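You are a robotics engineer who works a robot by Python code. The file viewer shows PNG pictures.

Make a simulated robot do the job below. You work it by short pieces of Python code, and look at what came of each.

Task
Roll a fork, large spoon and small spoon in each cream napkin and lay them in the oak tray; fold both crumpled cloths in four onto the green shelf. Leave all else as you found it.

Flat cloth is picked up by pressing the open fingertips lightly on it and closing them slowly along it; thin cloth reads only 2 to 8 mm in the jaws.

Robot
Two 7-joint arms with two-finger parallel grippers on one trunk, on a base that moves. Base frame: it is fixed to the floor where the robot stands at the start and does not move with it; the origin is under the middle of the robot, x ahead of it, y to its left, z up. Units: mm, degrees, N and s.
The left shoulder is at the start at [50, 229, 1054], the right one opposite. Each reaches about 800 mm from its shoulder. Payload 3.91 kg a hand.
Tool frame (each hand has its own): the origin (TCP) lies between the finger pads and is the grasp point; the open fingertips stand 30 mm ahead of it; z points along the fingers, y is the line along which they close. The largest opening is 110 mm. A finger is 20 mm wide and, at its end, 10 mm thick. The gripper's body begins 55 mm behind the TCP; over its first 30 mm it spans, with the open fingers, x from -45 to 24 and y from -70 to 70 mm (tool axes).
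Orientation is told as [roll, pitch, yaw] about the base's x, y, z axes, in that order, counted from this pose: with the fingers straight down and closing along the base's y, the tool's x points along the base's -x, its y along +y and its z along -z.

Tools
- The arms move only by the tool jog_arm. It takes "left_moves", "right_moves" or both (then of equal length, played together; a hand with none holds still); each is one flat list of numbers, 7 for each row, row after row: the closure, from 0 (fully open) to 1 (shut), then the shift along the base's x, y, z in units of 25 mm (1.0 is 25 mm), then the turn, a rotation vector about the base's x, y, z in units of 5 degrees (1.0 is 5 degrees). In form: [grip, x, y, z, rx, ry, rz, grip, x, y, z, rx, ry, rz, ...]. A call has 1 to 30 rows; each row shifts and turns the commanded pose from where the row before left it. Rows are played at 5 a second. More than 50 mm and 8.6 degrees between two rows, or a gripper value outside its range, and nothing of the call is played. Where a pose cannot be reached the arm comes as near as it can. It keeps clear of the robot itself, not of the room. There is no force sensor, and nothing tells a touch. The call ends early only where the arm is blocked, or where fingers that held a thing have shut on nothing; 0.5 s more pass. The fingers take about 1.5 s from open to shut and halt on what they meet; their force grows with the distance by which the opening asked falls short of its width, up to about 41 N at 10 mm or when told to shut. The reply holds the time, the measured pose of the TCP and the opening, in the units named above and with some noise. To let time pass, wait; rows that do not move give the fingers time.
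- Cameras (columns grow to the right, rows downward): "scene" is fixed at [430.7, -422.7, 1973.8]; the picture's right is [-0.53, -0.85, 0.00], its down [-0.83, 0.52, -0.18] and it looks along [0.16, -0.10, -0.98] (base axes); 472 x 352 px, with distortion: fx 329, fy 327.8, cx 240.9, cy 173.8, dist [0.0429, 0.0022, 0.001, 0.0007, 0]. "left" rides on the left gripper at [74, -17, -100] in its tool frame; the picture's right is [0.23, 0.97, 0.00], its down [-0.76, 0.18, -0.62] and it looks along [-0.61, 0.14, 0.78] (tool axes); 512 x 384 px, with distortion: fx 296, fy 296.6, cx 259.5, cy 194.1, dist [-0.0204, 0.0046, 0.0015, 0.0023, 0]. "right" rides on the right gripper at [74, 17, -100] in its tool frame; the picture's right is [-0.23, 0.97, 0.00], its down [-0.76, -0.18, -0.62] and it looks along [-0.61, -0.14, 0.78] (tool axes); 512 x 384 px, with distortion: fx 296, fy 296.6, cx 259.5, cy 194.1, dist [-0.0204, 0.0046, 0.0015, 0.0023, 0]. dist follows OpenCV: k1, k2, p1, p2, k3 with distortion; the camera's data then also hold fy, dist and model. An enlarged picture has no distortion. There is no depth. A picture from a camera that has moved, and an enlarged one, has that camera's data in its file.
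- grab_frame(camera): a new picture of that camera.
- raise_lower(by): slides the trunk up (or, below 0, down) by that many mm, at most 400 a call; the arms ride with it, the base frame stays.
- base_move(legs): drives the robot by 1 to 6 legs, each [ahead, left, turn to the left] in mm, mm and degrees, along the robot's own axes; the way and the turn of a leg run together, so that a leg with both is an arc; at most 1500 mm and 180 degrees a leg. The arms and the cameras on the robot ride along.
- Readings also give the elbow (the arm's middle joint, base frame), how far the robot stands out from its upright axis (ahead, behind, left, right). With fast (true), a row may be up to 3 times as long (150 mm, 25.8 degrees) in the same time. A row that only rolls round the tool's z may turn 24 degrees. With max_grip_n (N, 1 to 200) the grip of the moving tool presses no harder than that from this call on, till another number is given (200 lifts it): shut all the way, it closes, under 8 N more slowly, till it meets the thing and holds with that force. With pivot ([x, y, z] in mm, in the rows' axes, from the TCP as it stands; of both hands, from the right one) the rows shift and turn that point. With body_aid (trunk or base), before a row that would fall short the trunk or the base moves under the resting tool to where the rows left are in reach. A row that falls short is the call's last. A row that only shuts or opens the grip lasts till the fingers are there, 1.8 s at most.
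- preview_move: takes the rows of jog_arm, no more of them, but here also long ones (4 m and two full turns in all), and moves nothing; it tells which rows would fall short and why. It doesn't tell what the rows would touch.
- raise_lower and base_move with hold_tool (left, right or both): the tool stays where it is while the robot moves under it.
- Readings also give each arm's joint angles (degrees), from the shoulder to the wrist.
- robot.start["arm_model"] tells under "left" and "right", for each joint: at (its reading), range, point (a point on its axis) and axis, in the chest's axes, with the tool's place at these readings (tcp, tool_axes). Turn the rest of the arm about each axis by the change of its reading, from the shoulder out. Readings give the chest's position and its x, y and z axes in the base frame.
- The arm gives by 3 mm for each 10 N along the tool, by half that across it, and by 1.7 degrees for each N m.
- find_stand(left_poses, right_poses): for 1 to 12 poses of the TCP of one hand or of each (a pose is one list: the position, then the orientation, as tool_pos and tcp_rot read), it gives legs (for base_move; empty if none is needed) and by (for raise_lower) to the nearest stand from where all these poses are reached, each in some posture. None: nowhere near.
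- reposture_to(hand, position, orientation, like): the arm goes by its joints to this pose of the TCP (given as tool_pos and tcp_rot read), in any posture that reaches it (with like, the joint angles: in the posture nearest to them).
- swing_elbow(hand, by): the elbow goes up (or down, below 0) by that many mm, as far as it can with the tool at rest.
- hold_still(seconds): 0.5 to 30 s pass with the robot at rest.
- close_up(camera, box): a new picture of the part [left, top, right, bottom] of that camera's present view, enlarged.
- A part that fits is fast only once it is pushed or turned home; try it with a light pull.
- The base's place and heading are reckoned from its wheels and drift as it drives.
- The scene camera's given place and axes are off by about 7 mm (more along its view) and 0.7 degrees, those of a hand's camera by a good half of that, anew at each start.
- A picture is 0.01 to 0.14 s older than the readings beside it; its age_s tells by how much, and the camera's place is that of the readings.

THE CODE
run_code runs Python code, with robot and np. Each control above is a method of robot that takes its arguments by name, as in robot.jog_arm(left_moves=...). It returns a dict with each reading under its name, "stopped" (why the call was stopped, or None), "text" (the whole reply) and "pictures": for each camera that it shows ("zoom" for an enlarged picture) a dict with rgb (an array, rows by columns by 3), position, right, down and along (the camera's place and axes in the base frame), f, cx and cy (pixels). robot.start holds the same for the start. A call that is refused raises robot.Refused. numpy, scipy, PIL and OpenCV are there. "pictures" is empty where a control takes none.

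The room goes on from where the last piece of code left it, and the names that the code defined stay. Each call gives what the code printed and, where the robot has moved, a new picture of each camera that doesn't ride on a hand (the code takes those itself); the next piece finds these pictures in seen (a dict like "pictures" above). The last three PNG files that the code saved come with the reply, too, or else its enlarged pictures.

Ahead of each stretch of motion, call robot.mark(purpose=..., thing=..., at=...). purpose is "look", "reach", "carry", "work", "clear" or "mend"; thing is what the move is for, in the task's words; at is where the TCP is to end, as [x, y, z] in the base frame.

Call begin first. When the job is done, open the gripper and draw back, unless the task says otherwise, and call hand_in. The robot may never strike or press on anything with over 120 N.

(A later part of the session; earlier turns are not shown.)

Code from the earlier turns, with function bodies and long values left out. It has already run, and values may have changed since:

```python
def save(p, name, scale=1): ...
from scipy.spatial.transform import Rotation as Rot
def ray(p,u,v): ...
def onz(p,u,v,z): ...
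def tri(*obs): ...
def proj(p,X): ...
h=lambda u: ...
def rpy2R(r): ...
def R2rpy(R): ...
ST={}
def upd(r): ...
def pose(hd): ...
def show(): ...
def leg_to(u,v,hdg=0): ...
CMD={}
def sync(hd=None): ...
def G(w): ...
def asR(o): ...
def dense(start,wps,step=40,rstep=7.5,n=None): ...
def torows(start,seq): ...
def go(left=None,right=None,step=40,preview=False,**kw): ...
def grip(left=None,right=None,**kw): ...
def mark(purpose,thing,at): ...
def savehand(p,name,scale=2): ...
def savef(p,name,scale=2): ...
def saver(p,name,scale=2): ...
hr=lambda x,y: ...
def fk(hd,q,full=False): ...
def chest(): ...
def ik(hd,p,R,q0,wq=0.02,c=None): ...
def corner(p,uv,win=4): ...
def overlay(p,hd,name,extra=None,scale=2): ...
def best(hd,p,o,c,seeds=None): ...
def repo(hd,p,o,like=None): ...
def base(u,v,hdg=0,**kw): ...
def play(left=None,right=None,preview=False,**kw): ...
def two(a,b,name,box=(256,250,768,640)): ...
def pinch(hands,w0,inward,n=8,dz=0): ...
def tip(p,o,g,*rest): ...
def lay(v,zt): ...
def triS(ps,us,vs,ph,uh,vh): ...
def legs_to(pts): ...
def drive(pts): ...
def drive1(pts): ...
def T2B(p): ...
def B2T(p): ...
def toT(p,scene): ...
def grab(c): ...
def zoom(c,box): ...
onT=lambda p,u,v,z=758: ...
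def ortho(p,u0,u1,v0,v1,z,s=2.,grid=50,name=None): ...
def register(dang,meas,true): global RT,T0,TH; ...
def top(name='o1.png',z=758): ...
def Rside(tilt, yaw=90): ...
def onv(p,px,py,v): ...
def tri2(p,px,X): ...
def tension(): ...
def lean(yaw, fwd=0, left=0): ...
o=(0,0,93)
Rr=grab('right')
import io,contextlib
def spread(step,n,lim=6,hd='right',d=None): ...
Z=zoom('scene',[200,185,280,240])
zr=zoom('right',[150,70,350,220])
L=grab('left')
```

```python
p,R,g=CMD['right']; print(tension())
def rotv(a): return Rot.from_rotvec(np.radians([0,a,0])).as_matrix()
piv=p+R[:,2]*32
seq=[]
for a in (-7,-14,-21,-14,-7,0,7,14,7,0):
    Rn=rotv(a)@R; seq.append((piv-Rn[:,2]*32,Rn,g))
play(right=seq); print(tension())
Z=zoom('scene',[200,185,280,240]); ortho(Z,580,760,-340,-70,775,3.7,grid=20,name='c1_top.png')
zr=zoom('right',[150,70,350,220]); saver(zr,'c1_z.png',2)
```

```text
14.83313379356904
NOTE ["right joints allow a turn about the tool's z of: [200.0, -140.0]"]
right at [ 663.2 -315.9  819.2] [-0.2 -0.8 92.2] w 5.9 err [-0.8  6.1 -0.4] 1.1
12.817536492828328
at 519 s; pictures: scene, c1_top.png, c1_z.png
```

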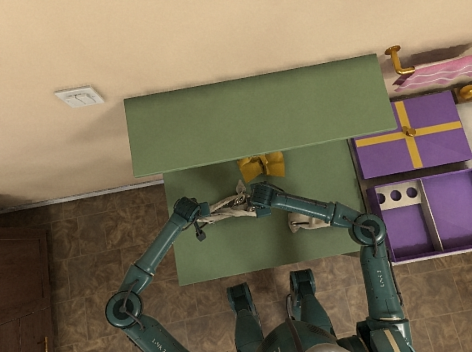

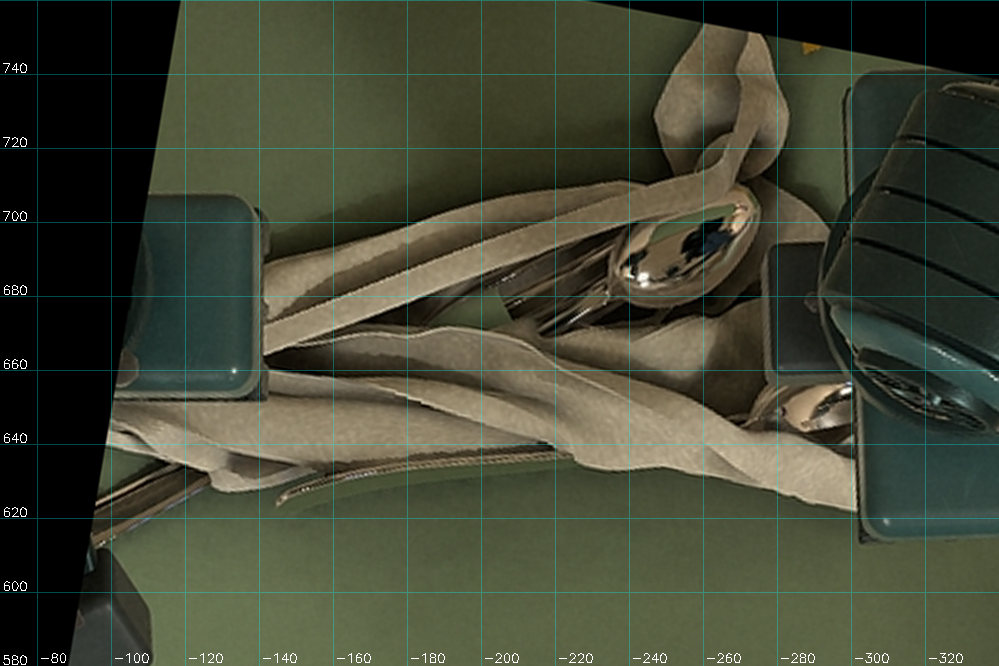

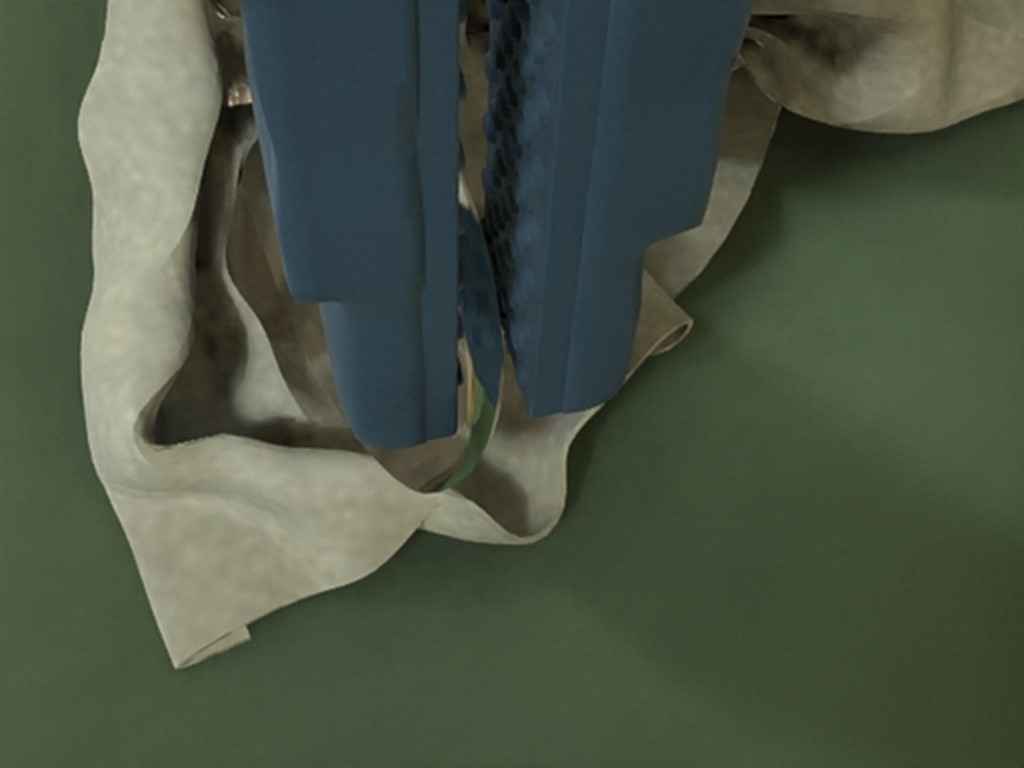

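```python
def rockpull(dist,d=(0,-1,0),hd='right',axis=(0,1,0),amp=(-7,-14,-7,0,7,14,7,0)):
    p,R,g=CMD[hd]; piv=p+R[:,2]*32; d=np.array(d,float); d/=np.linalg.norm(d); seq=[]
    for i,a in enumerate(amp):
        Rn=Rot.from_rotvec(np.radians(a)*np.array(axis,float)).as_matrix()@R
        seq.append((piv+d*dist*min(1,(i+1)/(len(amp)-2))-Rn[:,2]*32,Rn,g))
    with contextlib.redirect_stdout(io.StringIO()): play(**{hd:seq})
    t=tension(); print('sep',np.linalg.norm(pose('left')[0]-pose('right')[0]).round(),'tension',round(t,1),'w',ST['left_gripper_width'],ST['right_gripper_width']); return t
t=tension()
for i in range(4):
    t=rockpull(np.clip(19-t,3,16))
    if t>17: break
Z=zoom('scene',[200,185,290,245]); ortho(Z,580,760,-380,-70,775,3.3,grid=20,name='c2_top.png')
zr=zoom('right',[150,70,350,220]); saver(zr,'c2_z.png',2)
```

```text
sep 225.0 tension 15.4 w 2.6 5.9
sep 227.0 tension 17.4 w 2.6 5.9
at 526 s; pictures: scene, c2_top.png, c2_z.png
```

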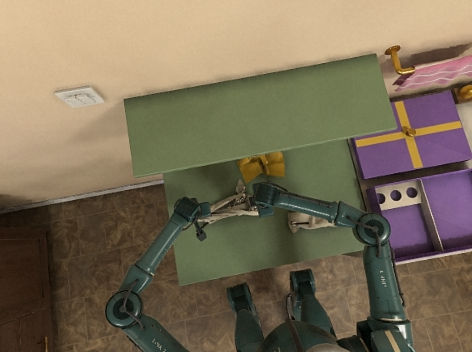

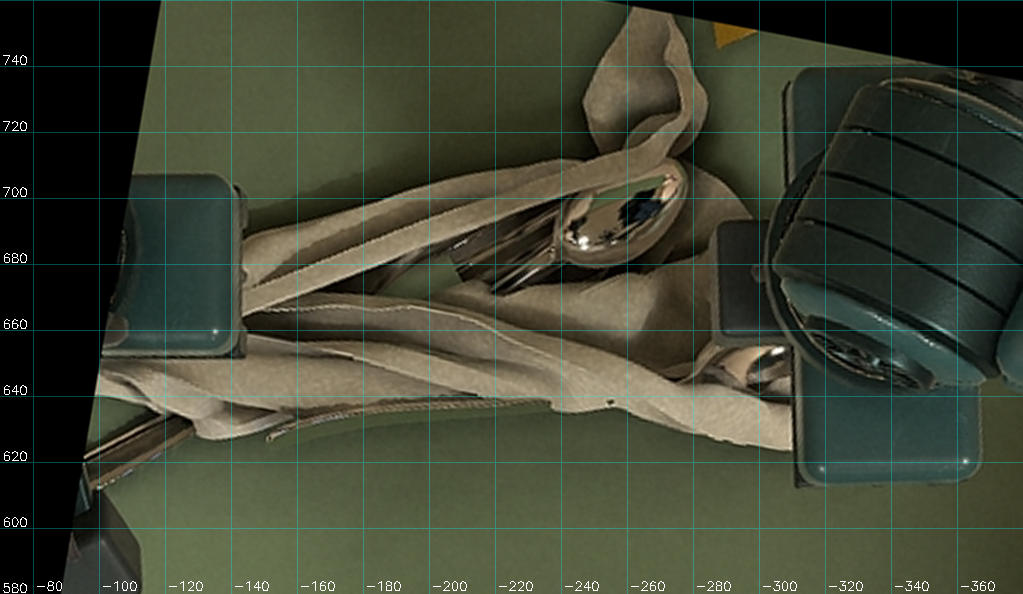

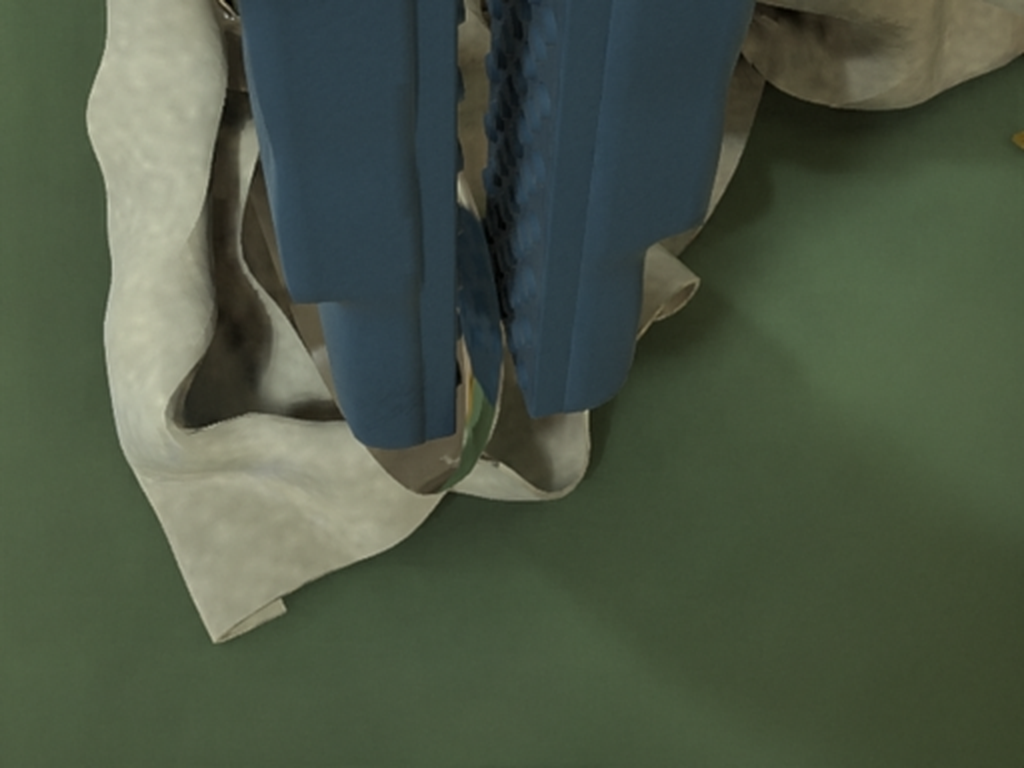

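```python
Z=zoom('scene',[222,196,262,226]); ortho(Z,615,705,-335,-205,790,8,grid=0,name='c3_top.png')
zr=zoom('right',[230,150,320,235]); saver(zr,'c3_z.png',2)
p,R,g=CMD['right']; play(right=[(p+[0,6,0],R,g),(p+[0,12,0],R,g),(p+[0,18,0],R,g)]); print(tension())
Z=zoom('scene',[222,196,262,226]); ortho(Z,615,705,-335,-205,790,8,grid=0,name='c3_top2.png')
```

```text
NOTE ["right joints allow a turn about the tool's z of: [200.0, -140.0]"]
right at [ 663.6 -310.4  819.8] [-0.2 -0.6 92.4] w 5.6 err [-0.4  3.3  0.2] 0.9
7.344233663669778
at 530 s; pictures: scene, c3_top.png, c3_z.png, c3_top2.png
```

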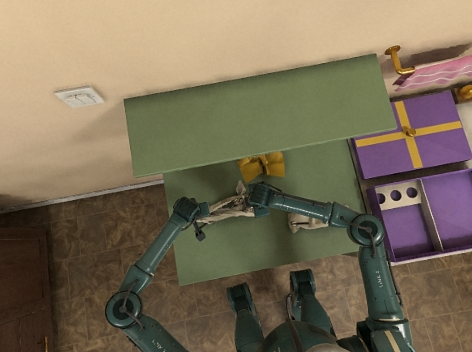

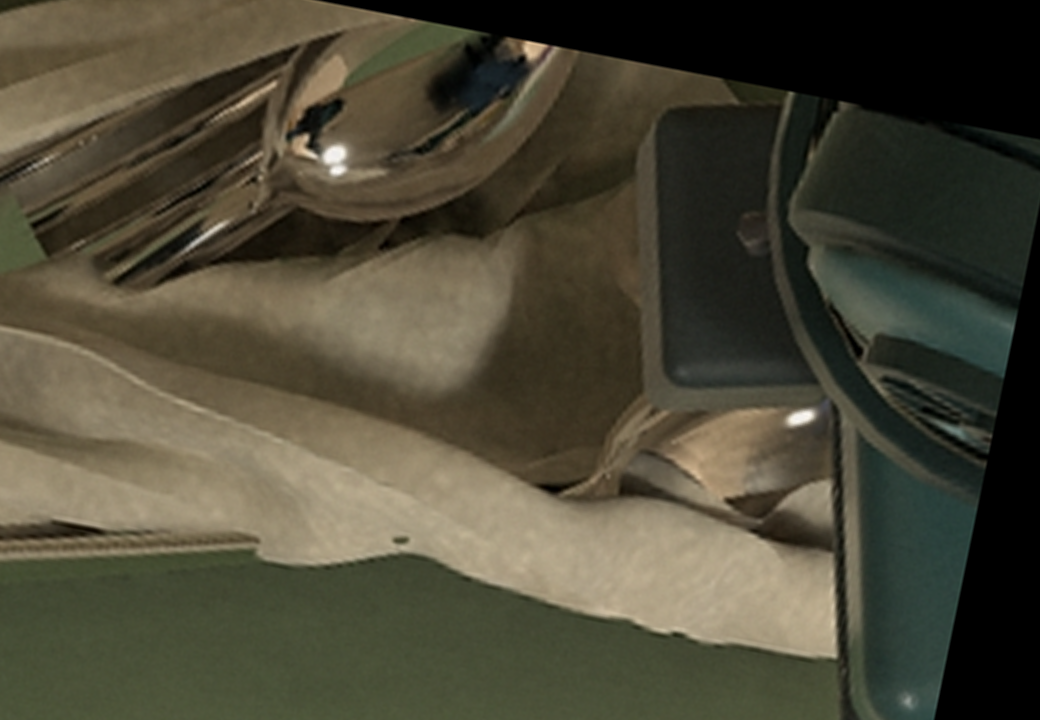

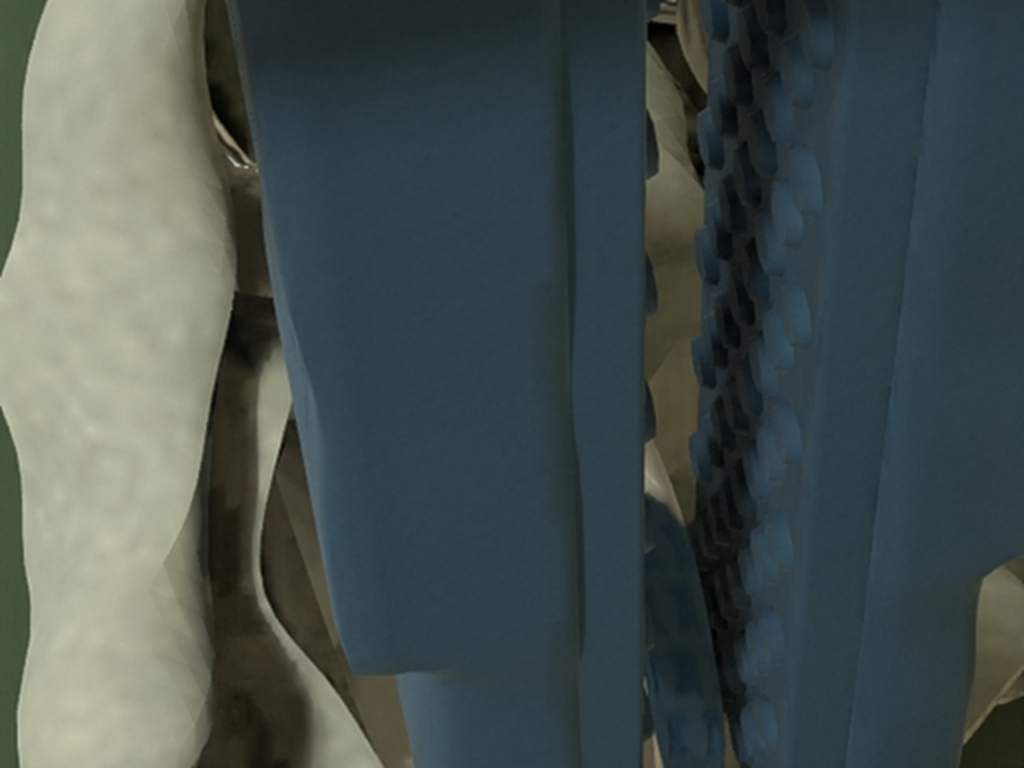

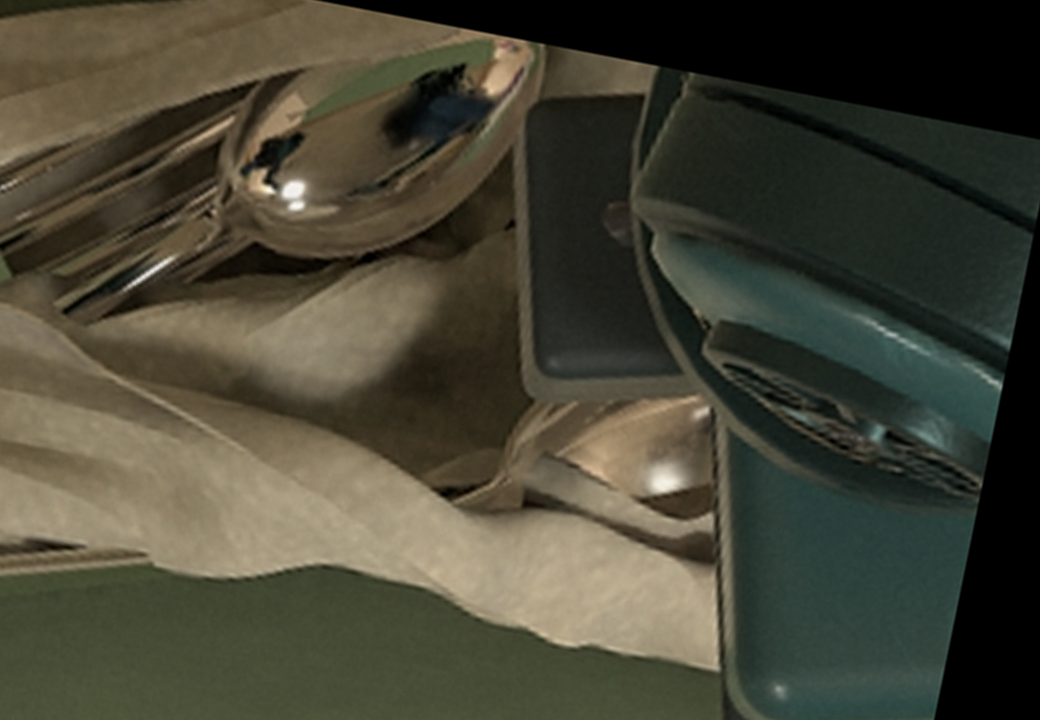

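```python
def turn_about(hd,piv,rv,n,shift=(0,0,0)):
    p,R,g=CMD[hd]; piv=np.array(piv,float); seq=[]
    for k in range(1,n+1):
        M=Rot.from_rotvec(np.radians(rv)*k/n).as_matrix()
        seq.append((piv+M@(p-piv)+np.array(shift,float)*k/n,M@R,g))
    return play(**{hd:seq})
turn_about('right',(640,-245,785),(0,0,35),7,(0,-3,8)); print(tension())
Z=zoom('scene',[200,185,290,245]); ortho(Z,560,760,-380,-70,785,3.3,grid=20,name='c4_top.png')
Rr=grab('right');saver(Rr,'c4_R.png')
```

```text
NOTE ["right joints allow a turn about the tool's z of: [240.0, -100.0]"]
right at [ 698.6 -287.   827. ] [ -0.3  -0.4 127.3] w 5.3 err [-0.5  3.5 -0.6] 0.9
7.413135825030219
at 535 s; pictures: scene, c4_top.png, c4_R.png
```

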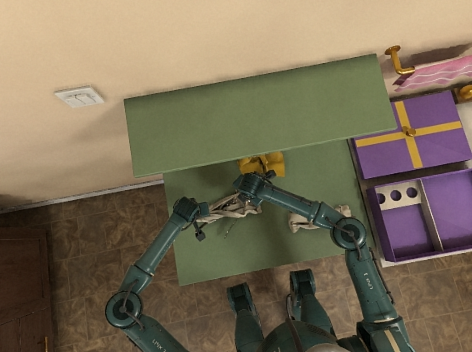

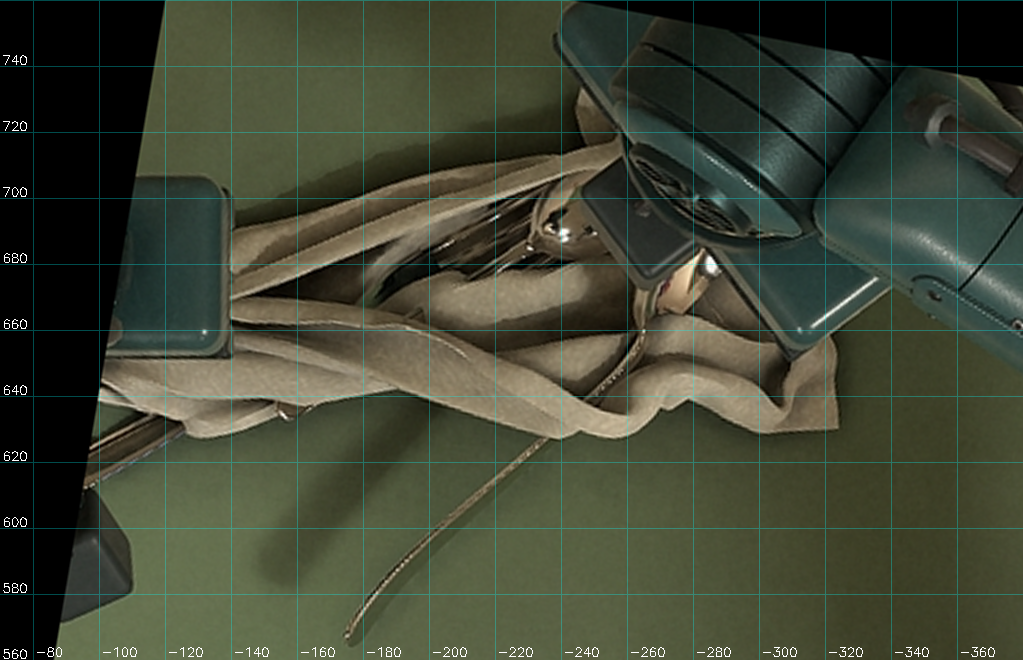

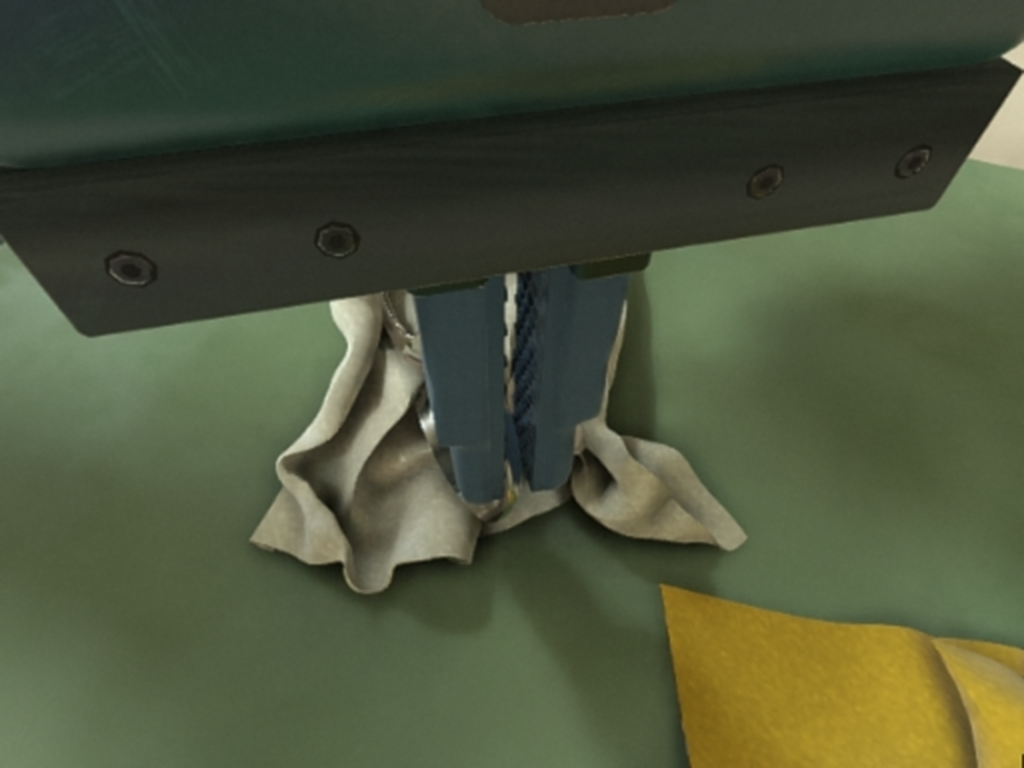

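```python
spread(7,6,11.5,d=(-0.15,-1,0.25))
Z=zoom('scene',[200,185,290,245]); ortho(Z,560,760,-380,-70,785,3.3,grid=20,name='c5_top.png')
Rr=grab('right');saver(Rr,'c5_R.png')
```

```text
sep 203.0 tension mm 10.1 w 2.3 5.6
sep 207.0 tension mm 13.2 w 2.6 5.6
at 539 s; pictures: scene, c5_top.png, c5_R.png
```

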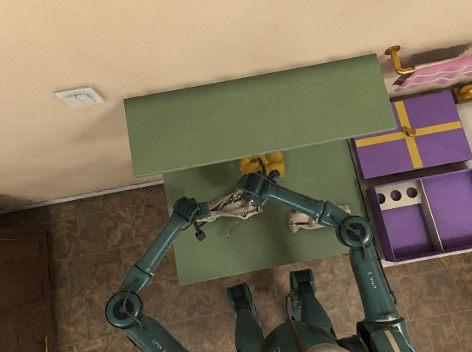

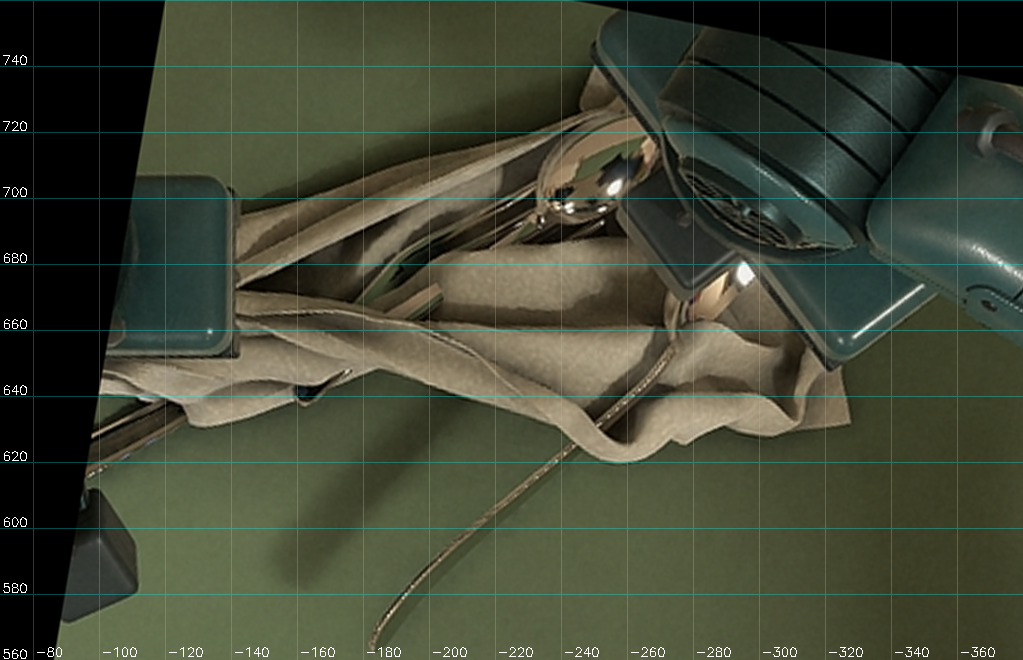

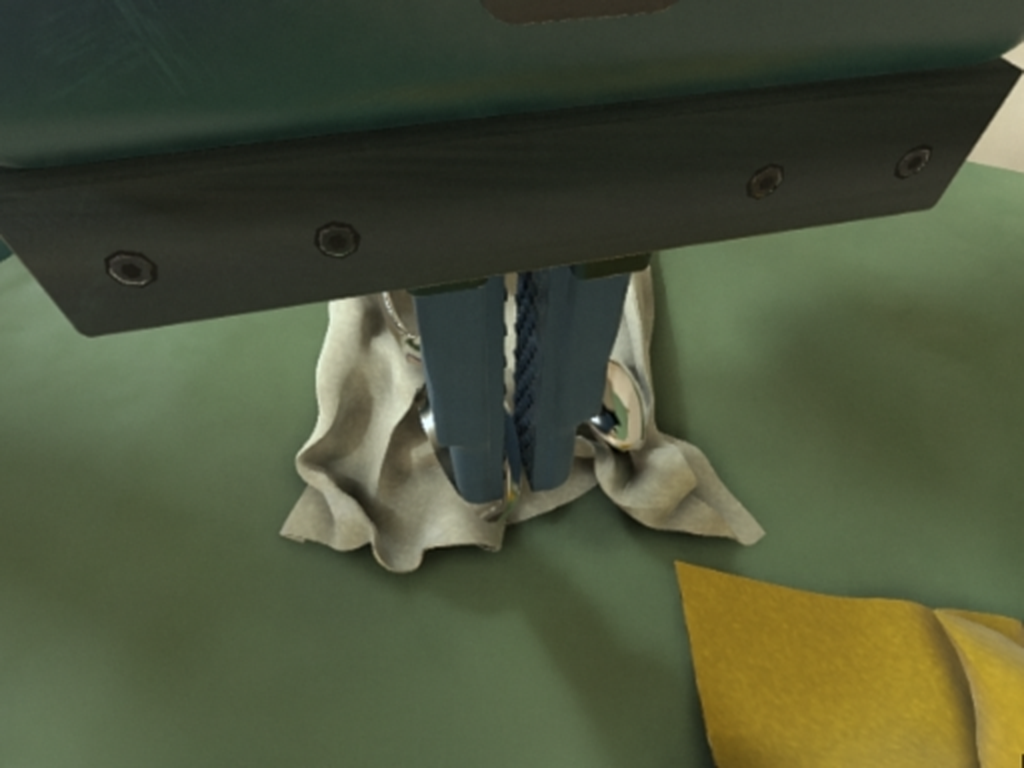

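```python
pR,RR,g=CMD['right']; pL,RL,_=CMD['left']
P0=np.array([661,-272,785.]); off=pose('right')[0]-P0; print(off)
tipL0=pL+RL[:,2]*30
sl=[];sr=[]
N=12
for k in range(1,N+1):
    s=k/N; tl=tipL0+np.array([-35,-35,0])*s; a=np.radians(3+47*s)
    Rl=Rot.from_rotvec(np.radians([-15*s,0,0])).as_matrix()@RL
    M=Rot.from_rotvec(np.radians([20*s,0,0])).as_matrix()
    P=tl+178*np.array([0,-np.cos(a),np.sin(a)])
    sl.append((tl-Rl[:,2]*30,Rl,1.0)); sr.append((P+M@off,M@RR,1.0))
play(left=sl,right=sr); print(tension())
Rr=grab('right');saver(Rr,'c6_R.png');L=grab('left');saver(L,'c6_L.png')
Z=zoom('scene',[180,185,300,275]);save(Z,'c6_Z.png',2)
```

```text
[ 34.7 -25.1  45.5]
NOTE ["left joints allow a turn about the tool's z of: [30.0, -320.0]", "right joints allow a turn about the tool's z of: [260.0, -100.0]"]
left at [ 629.5 -116.9  807. ] [-15.5   0.1   0.2] w 2.3 err [ 0.6 -1.5  2.4] 0.5
right at [ 663.4 -274.7  942.1] [-12.7 -15.  129.5] w 5.3 err [-0.  2. -4.] 0.7
6.920155523936595
at 546 s; pictures: scene, c6_R.png, c6_L.png, c6_Z.png
```

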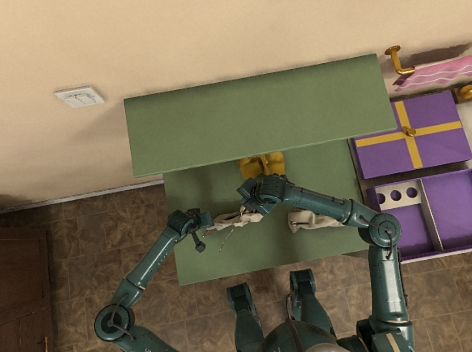

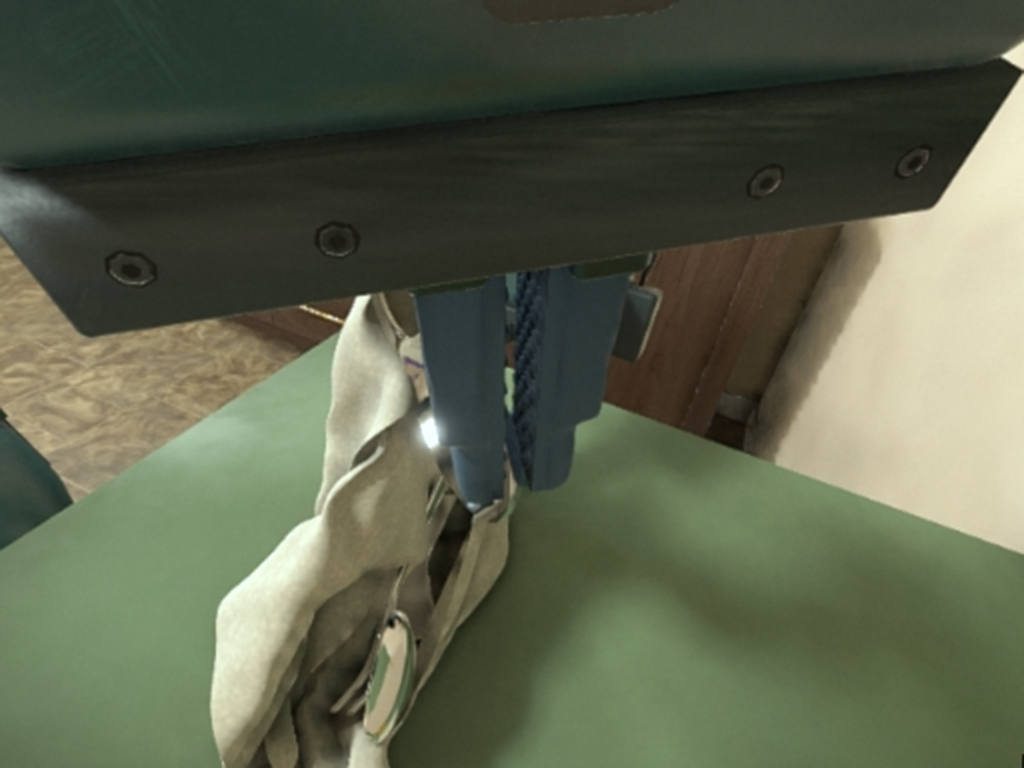

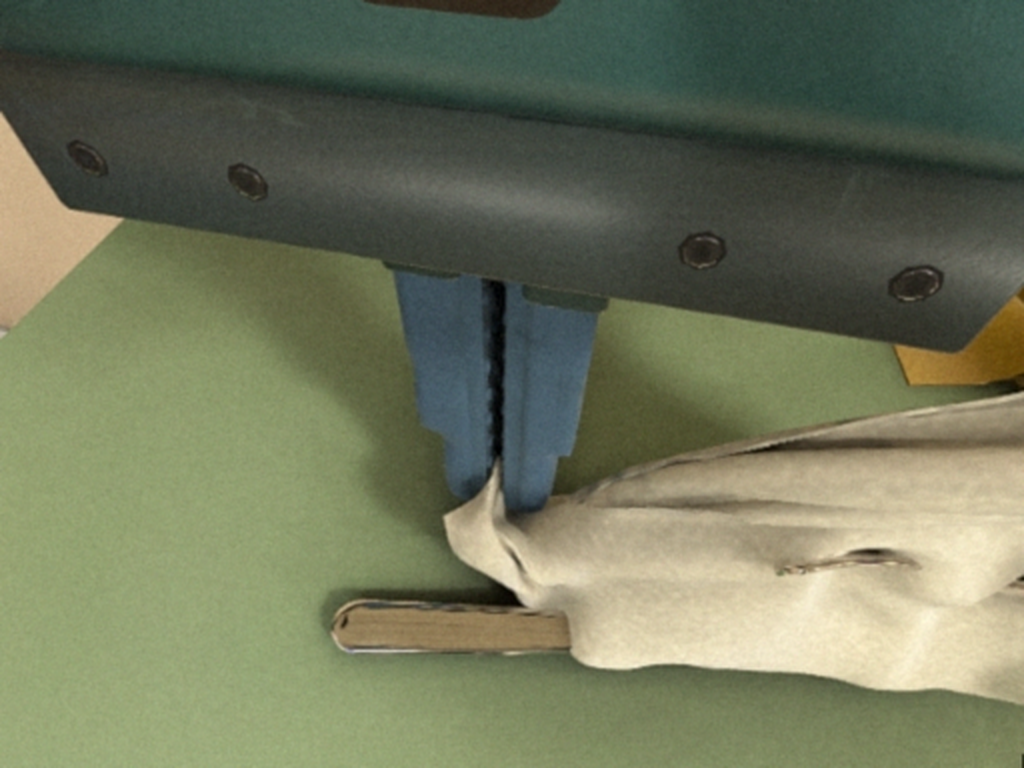

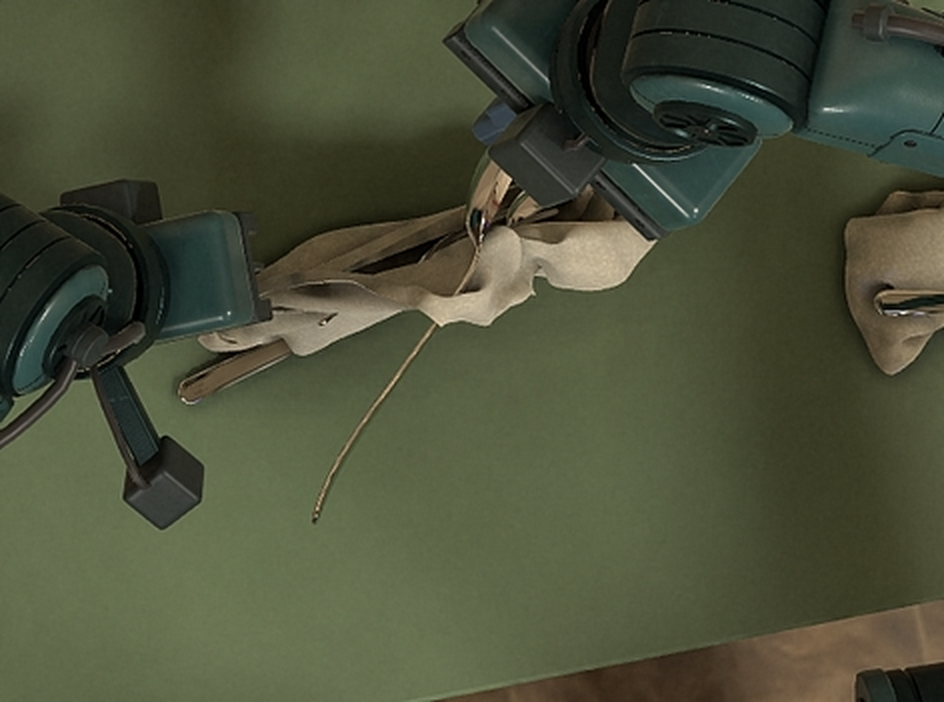

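```python
spread(7,8,13,d=(0,-0.62,0.78))
Rr=grab('right');saver(Rr,'c7_R.png')
Z=zoom('scene',[190,185,280,255]);save(Z,'c7_Z.png',2)
```

```text
sep 218.0 tension mm 6.1 w 2.3 5.3
sep 230.0 tension mm 1.5 w 2.3 5.3
sep 236.0 tension mm 1.8 w 2.3 5.3
sep 244.0 tension mm 0.8 w 2.3 5.3
sep 250.0 tension mm 1.6 w 2.3 5.3
sep 258.0 tension mm 0.1 w 2.3 5.0
sep 265.0 tension mm 0.4 w 2.3 5.0
sep 271.0 tension mm 1.1 w 2.3 5.3
at 555 s; pictures: scene, c7_R.png, c7_Z.png
```

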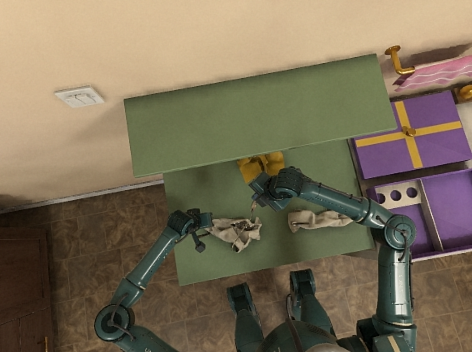

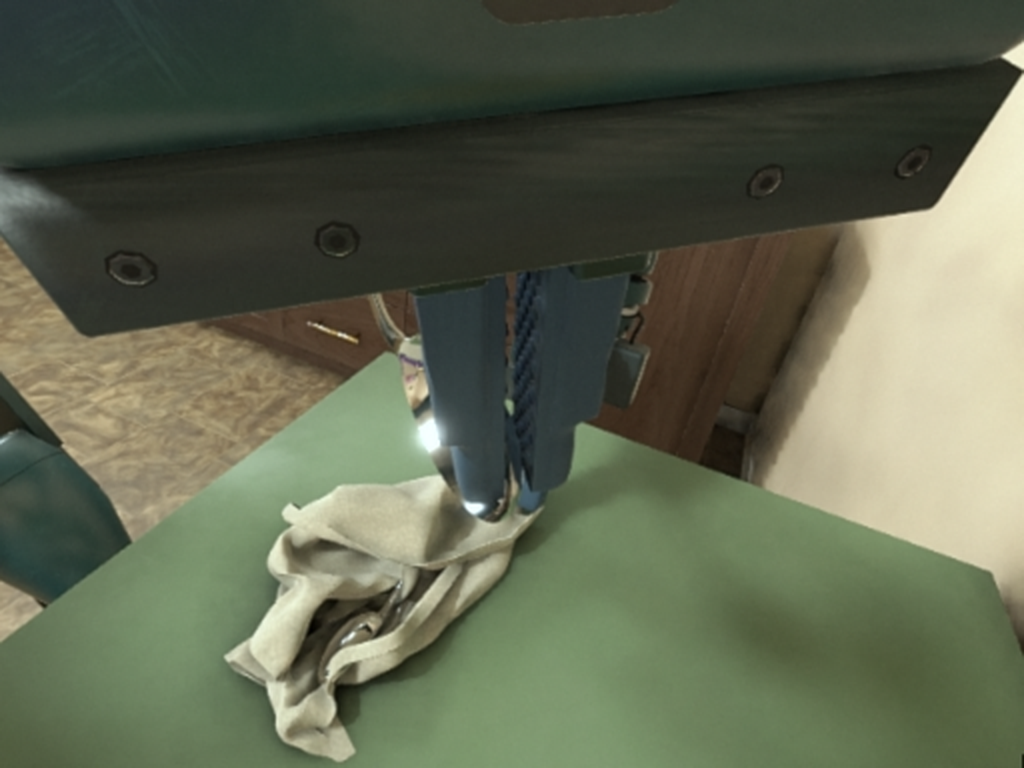

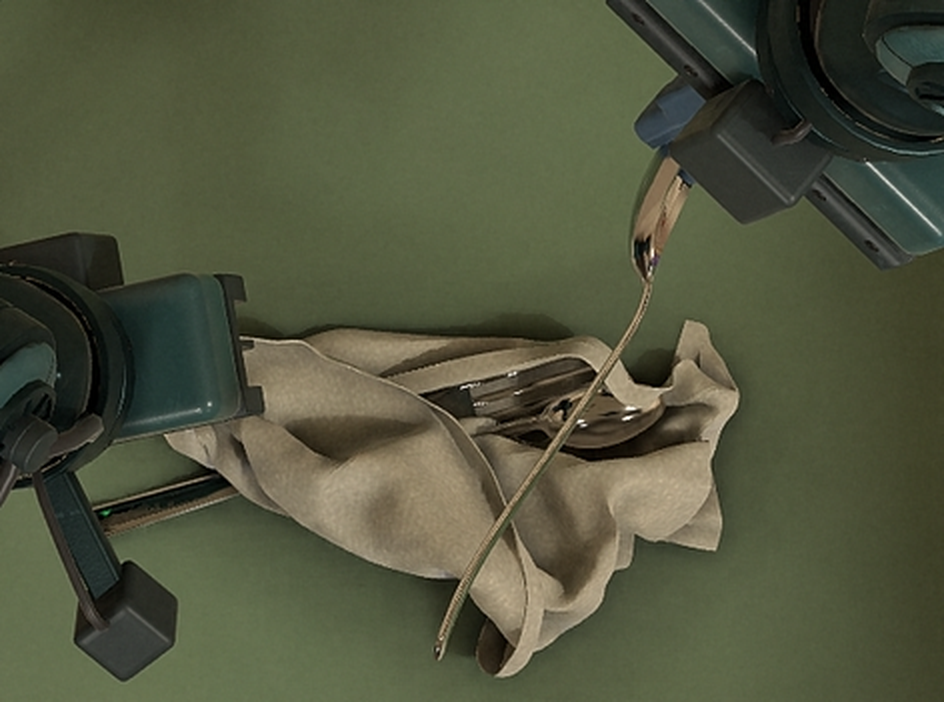

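```python
mark('mend','large spoon',(660,-545,806))
go(right=[tip((665,-480,880),lean(90,-5,5),1.0,35),tip((660,-545,810),lean(83,-15,0),1.0,25),tip((660,-545,775),lean(83,-18,0),1.0,10)])
go(right=[tip((660,-545,775),lean(83,-18,0),G(40),1),tip((662,-535,820),lean(85,-10,0),G(40),20),tip((635,-320,835),lean(95,0,3),G(40),40)])
Rr=grab('right');saver(Rr,'c8_R.png')
Z=top('c8_top.png')
```

```text
NOTE ["right joints allow a turn about the tool's z of: [220.0, -120.0]"]
right at [ 669.2 -544.1  802.6] [18.1  2.1 83.4] w 5.0 err [-0.   0.9 -0.9] 0.2
NOTE ["right joints allow a turn about the tool's z of: [200.0, -140.0]"]
right at [ 634.8 -320.2  863.8] [-0.3 -3.  95. ] w 40.3 err [-0.2  1.4 -1.2] 0.0
at 562 s; pictures: scene, c8_R.png, c8_top.png
```

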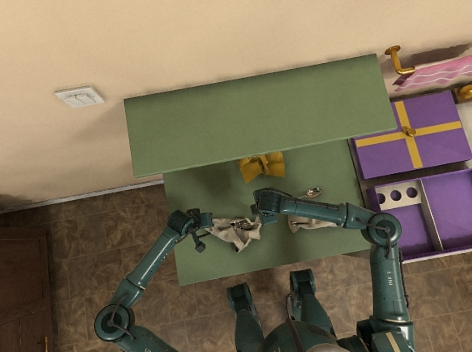

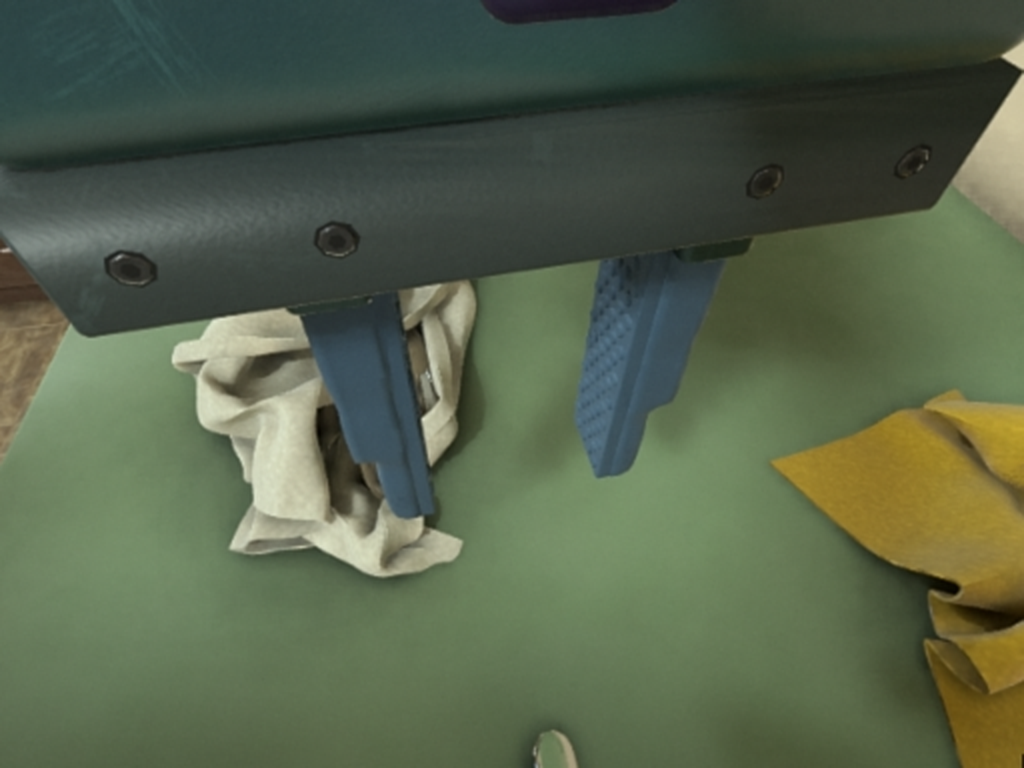

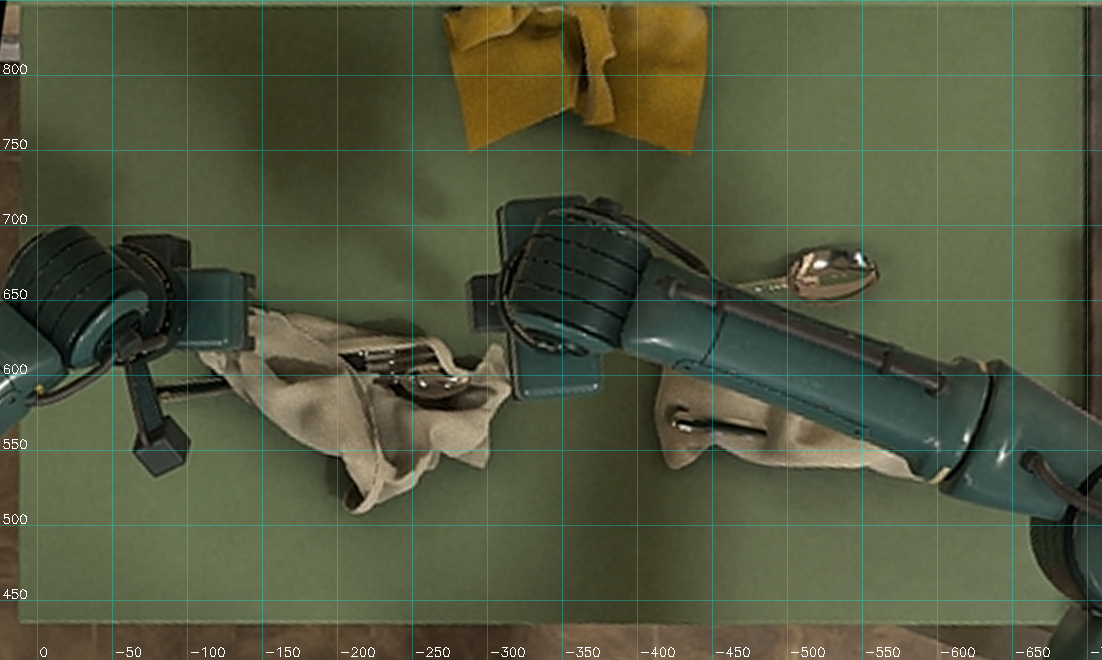

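```python
Z=zoom('scene',[205,205,270,255]); ortho(Z,500,660,-325,-70,772,4,grid=20,name='c9_top.png')
mark('mend','small spoon',(595,-290,850))
go(right=[tip((600,-290,822),lean(90,0,0),G(40),25)])
Rr=grab('right');saver(Rr,'c9_R.png')
zr=zoom('right',[170,70,350,215]); saver(zr,'c9_z.png',2)
```

```text
NOTE ["right joints allow a turn about the tool's z of: [210.0, -150.0]"]
right at [ 600.1 -289.6  850.3] [-0.2  0.  90.1] w 40.3 err [ 0.1  0.4 -1.7] 0.2
at 565 s; pictures: scene, c9_top.png, c9_R.png, c9_z.png
```

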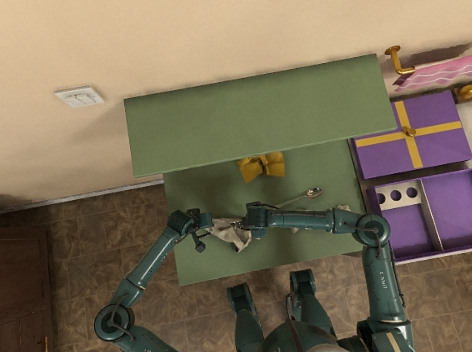

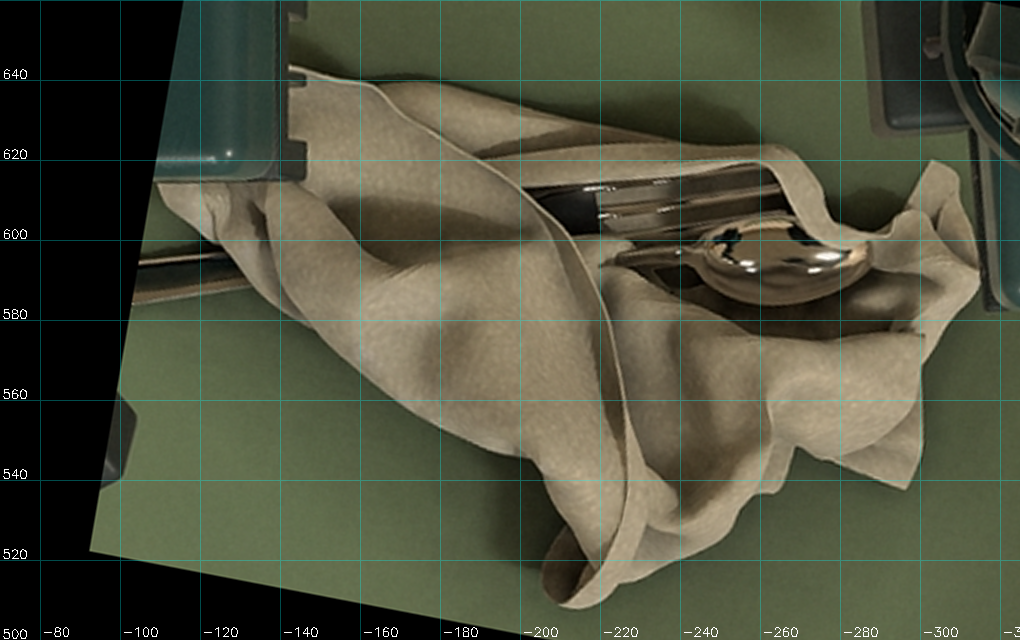

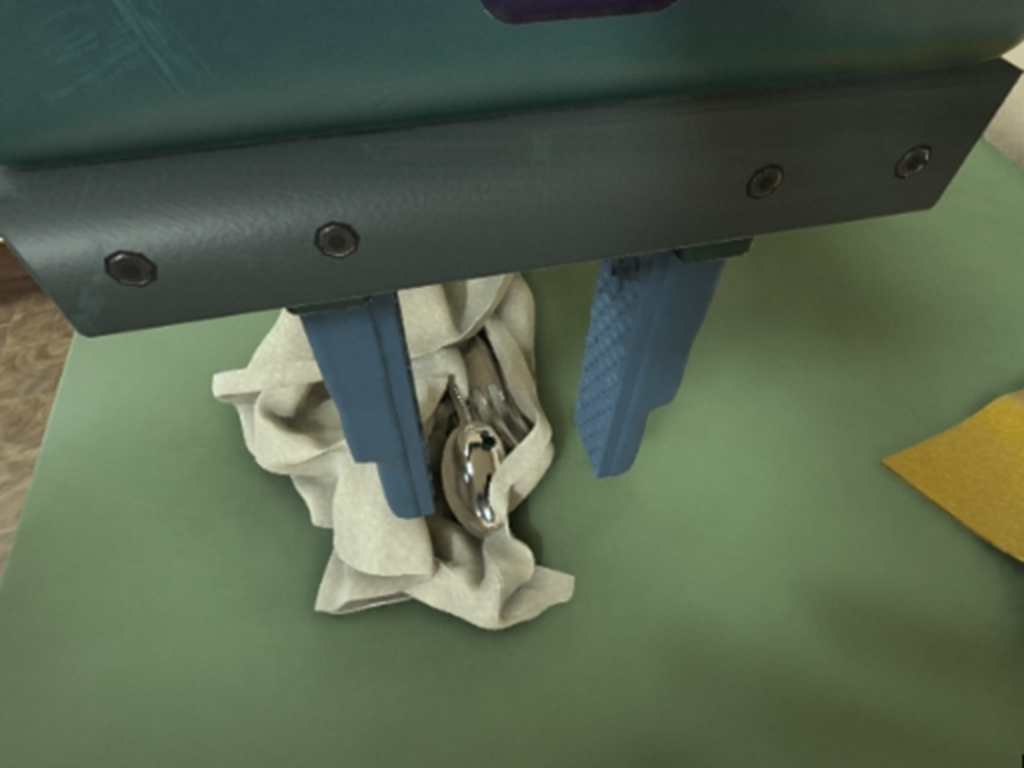

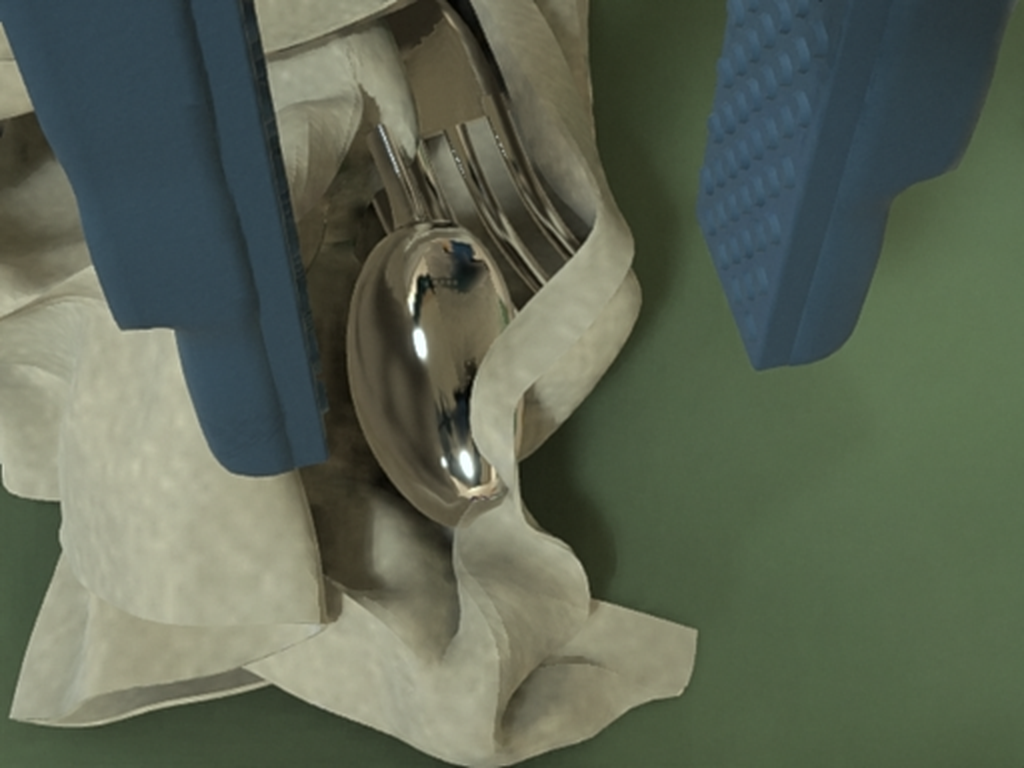

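```python
print('neck in',tri2(zr,hr(378,130),(596,-225,772)))
print('neck base',tri2(zr,hr(412,222),(597,-245,772)))
print('tip',tri2(zr,hr(485,520),(596,-288,772)))
print('near rim',tri2(zr,hr(348,335),(584,-262,772)))
print('fork root far',tri2(zr,hr(487,118),(612,-219,772)))
print('hem',tri2(zr,hr(600,200),(620,-262,772)))
```

```text
neck in (array([ 595.8, -225. ,  772.4]), np.float64(0.1))
neck base (array([ 597.3, -245. ,  776.8]), np.float64(0.4))
tip (array([ 597.8, -288.1,  775.5]), np.float64(1.9))
near rim (array([ 586. , -261.8,  779.3]), np.float64(2.1))
fork root far (array([ 613.2, -219. ,  762.9]), np.float64(0.9))
hem (array([ 618.1, -261.2,  797.7]), np.float64(0.7))
at 565 s; pictures: none, as the robot has not moved
```

```python
o=(0,0,93)
mark('mend','small spoon',(597,-239,799))
go(right=[((597,-245,825),o,G(15),15),((597,-239,812),o,G(15),10),((597,-239,799.5),o,G(15),6)])
zr=zoom('right',[190,90,320,200]); saver(zr,'d1_z.png',2)
```

```text
NOTE ["right joints allow a turn about the tool's z of: [190.0, -150.0]"]
right at [ 597.  -238.   798.9] [ 0.1  0.  93. ] w 15.2 err [ 0.   1.  -0.6] 0.1
at 567 s; pictures: scene, d1_z.png
```

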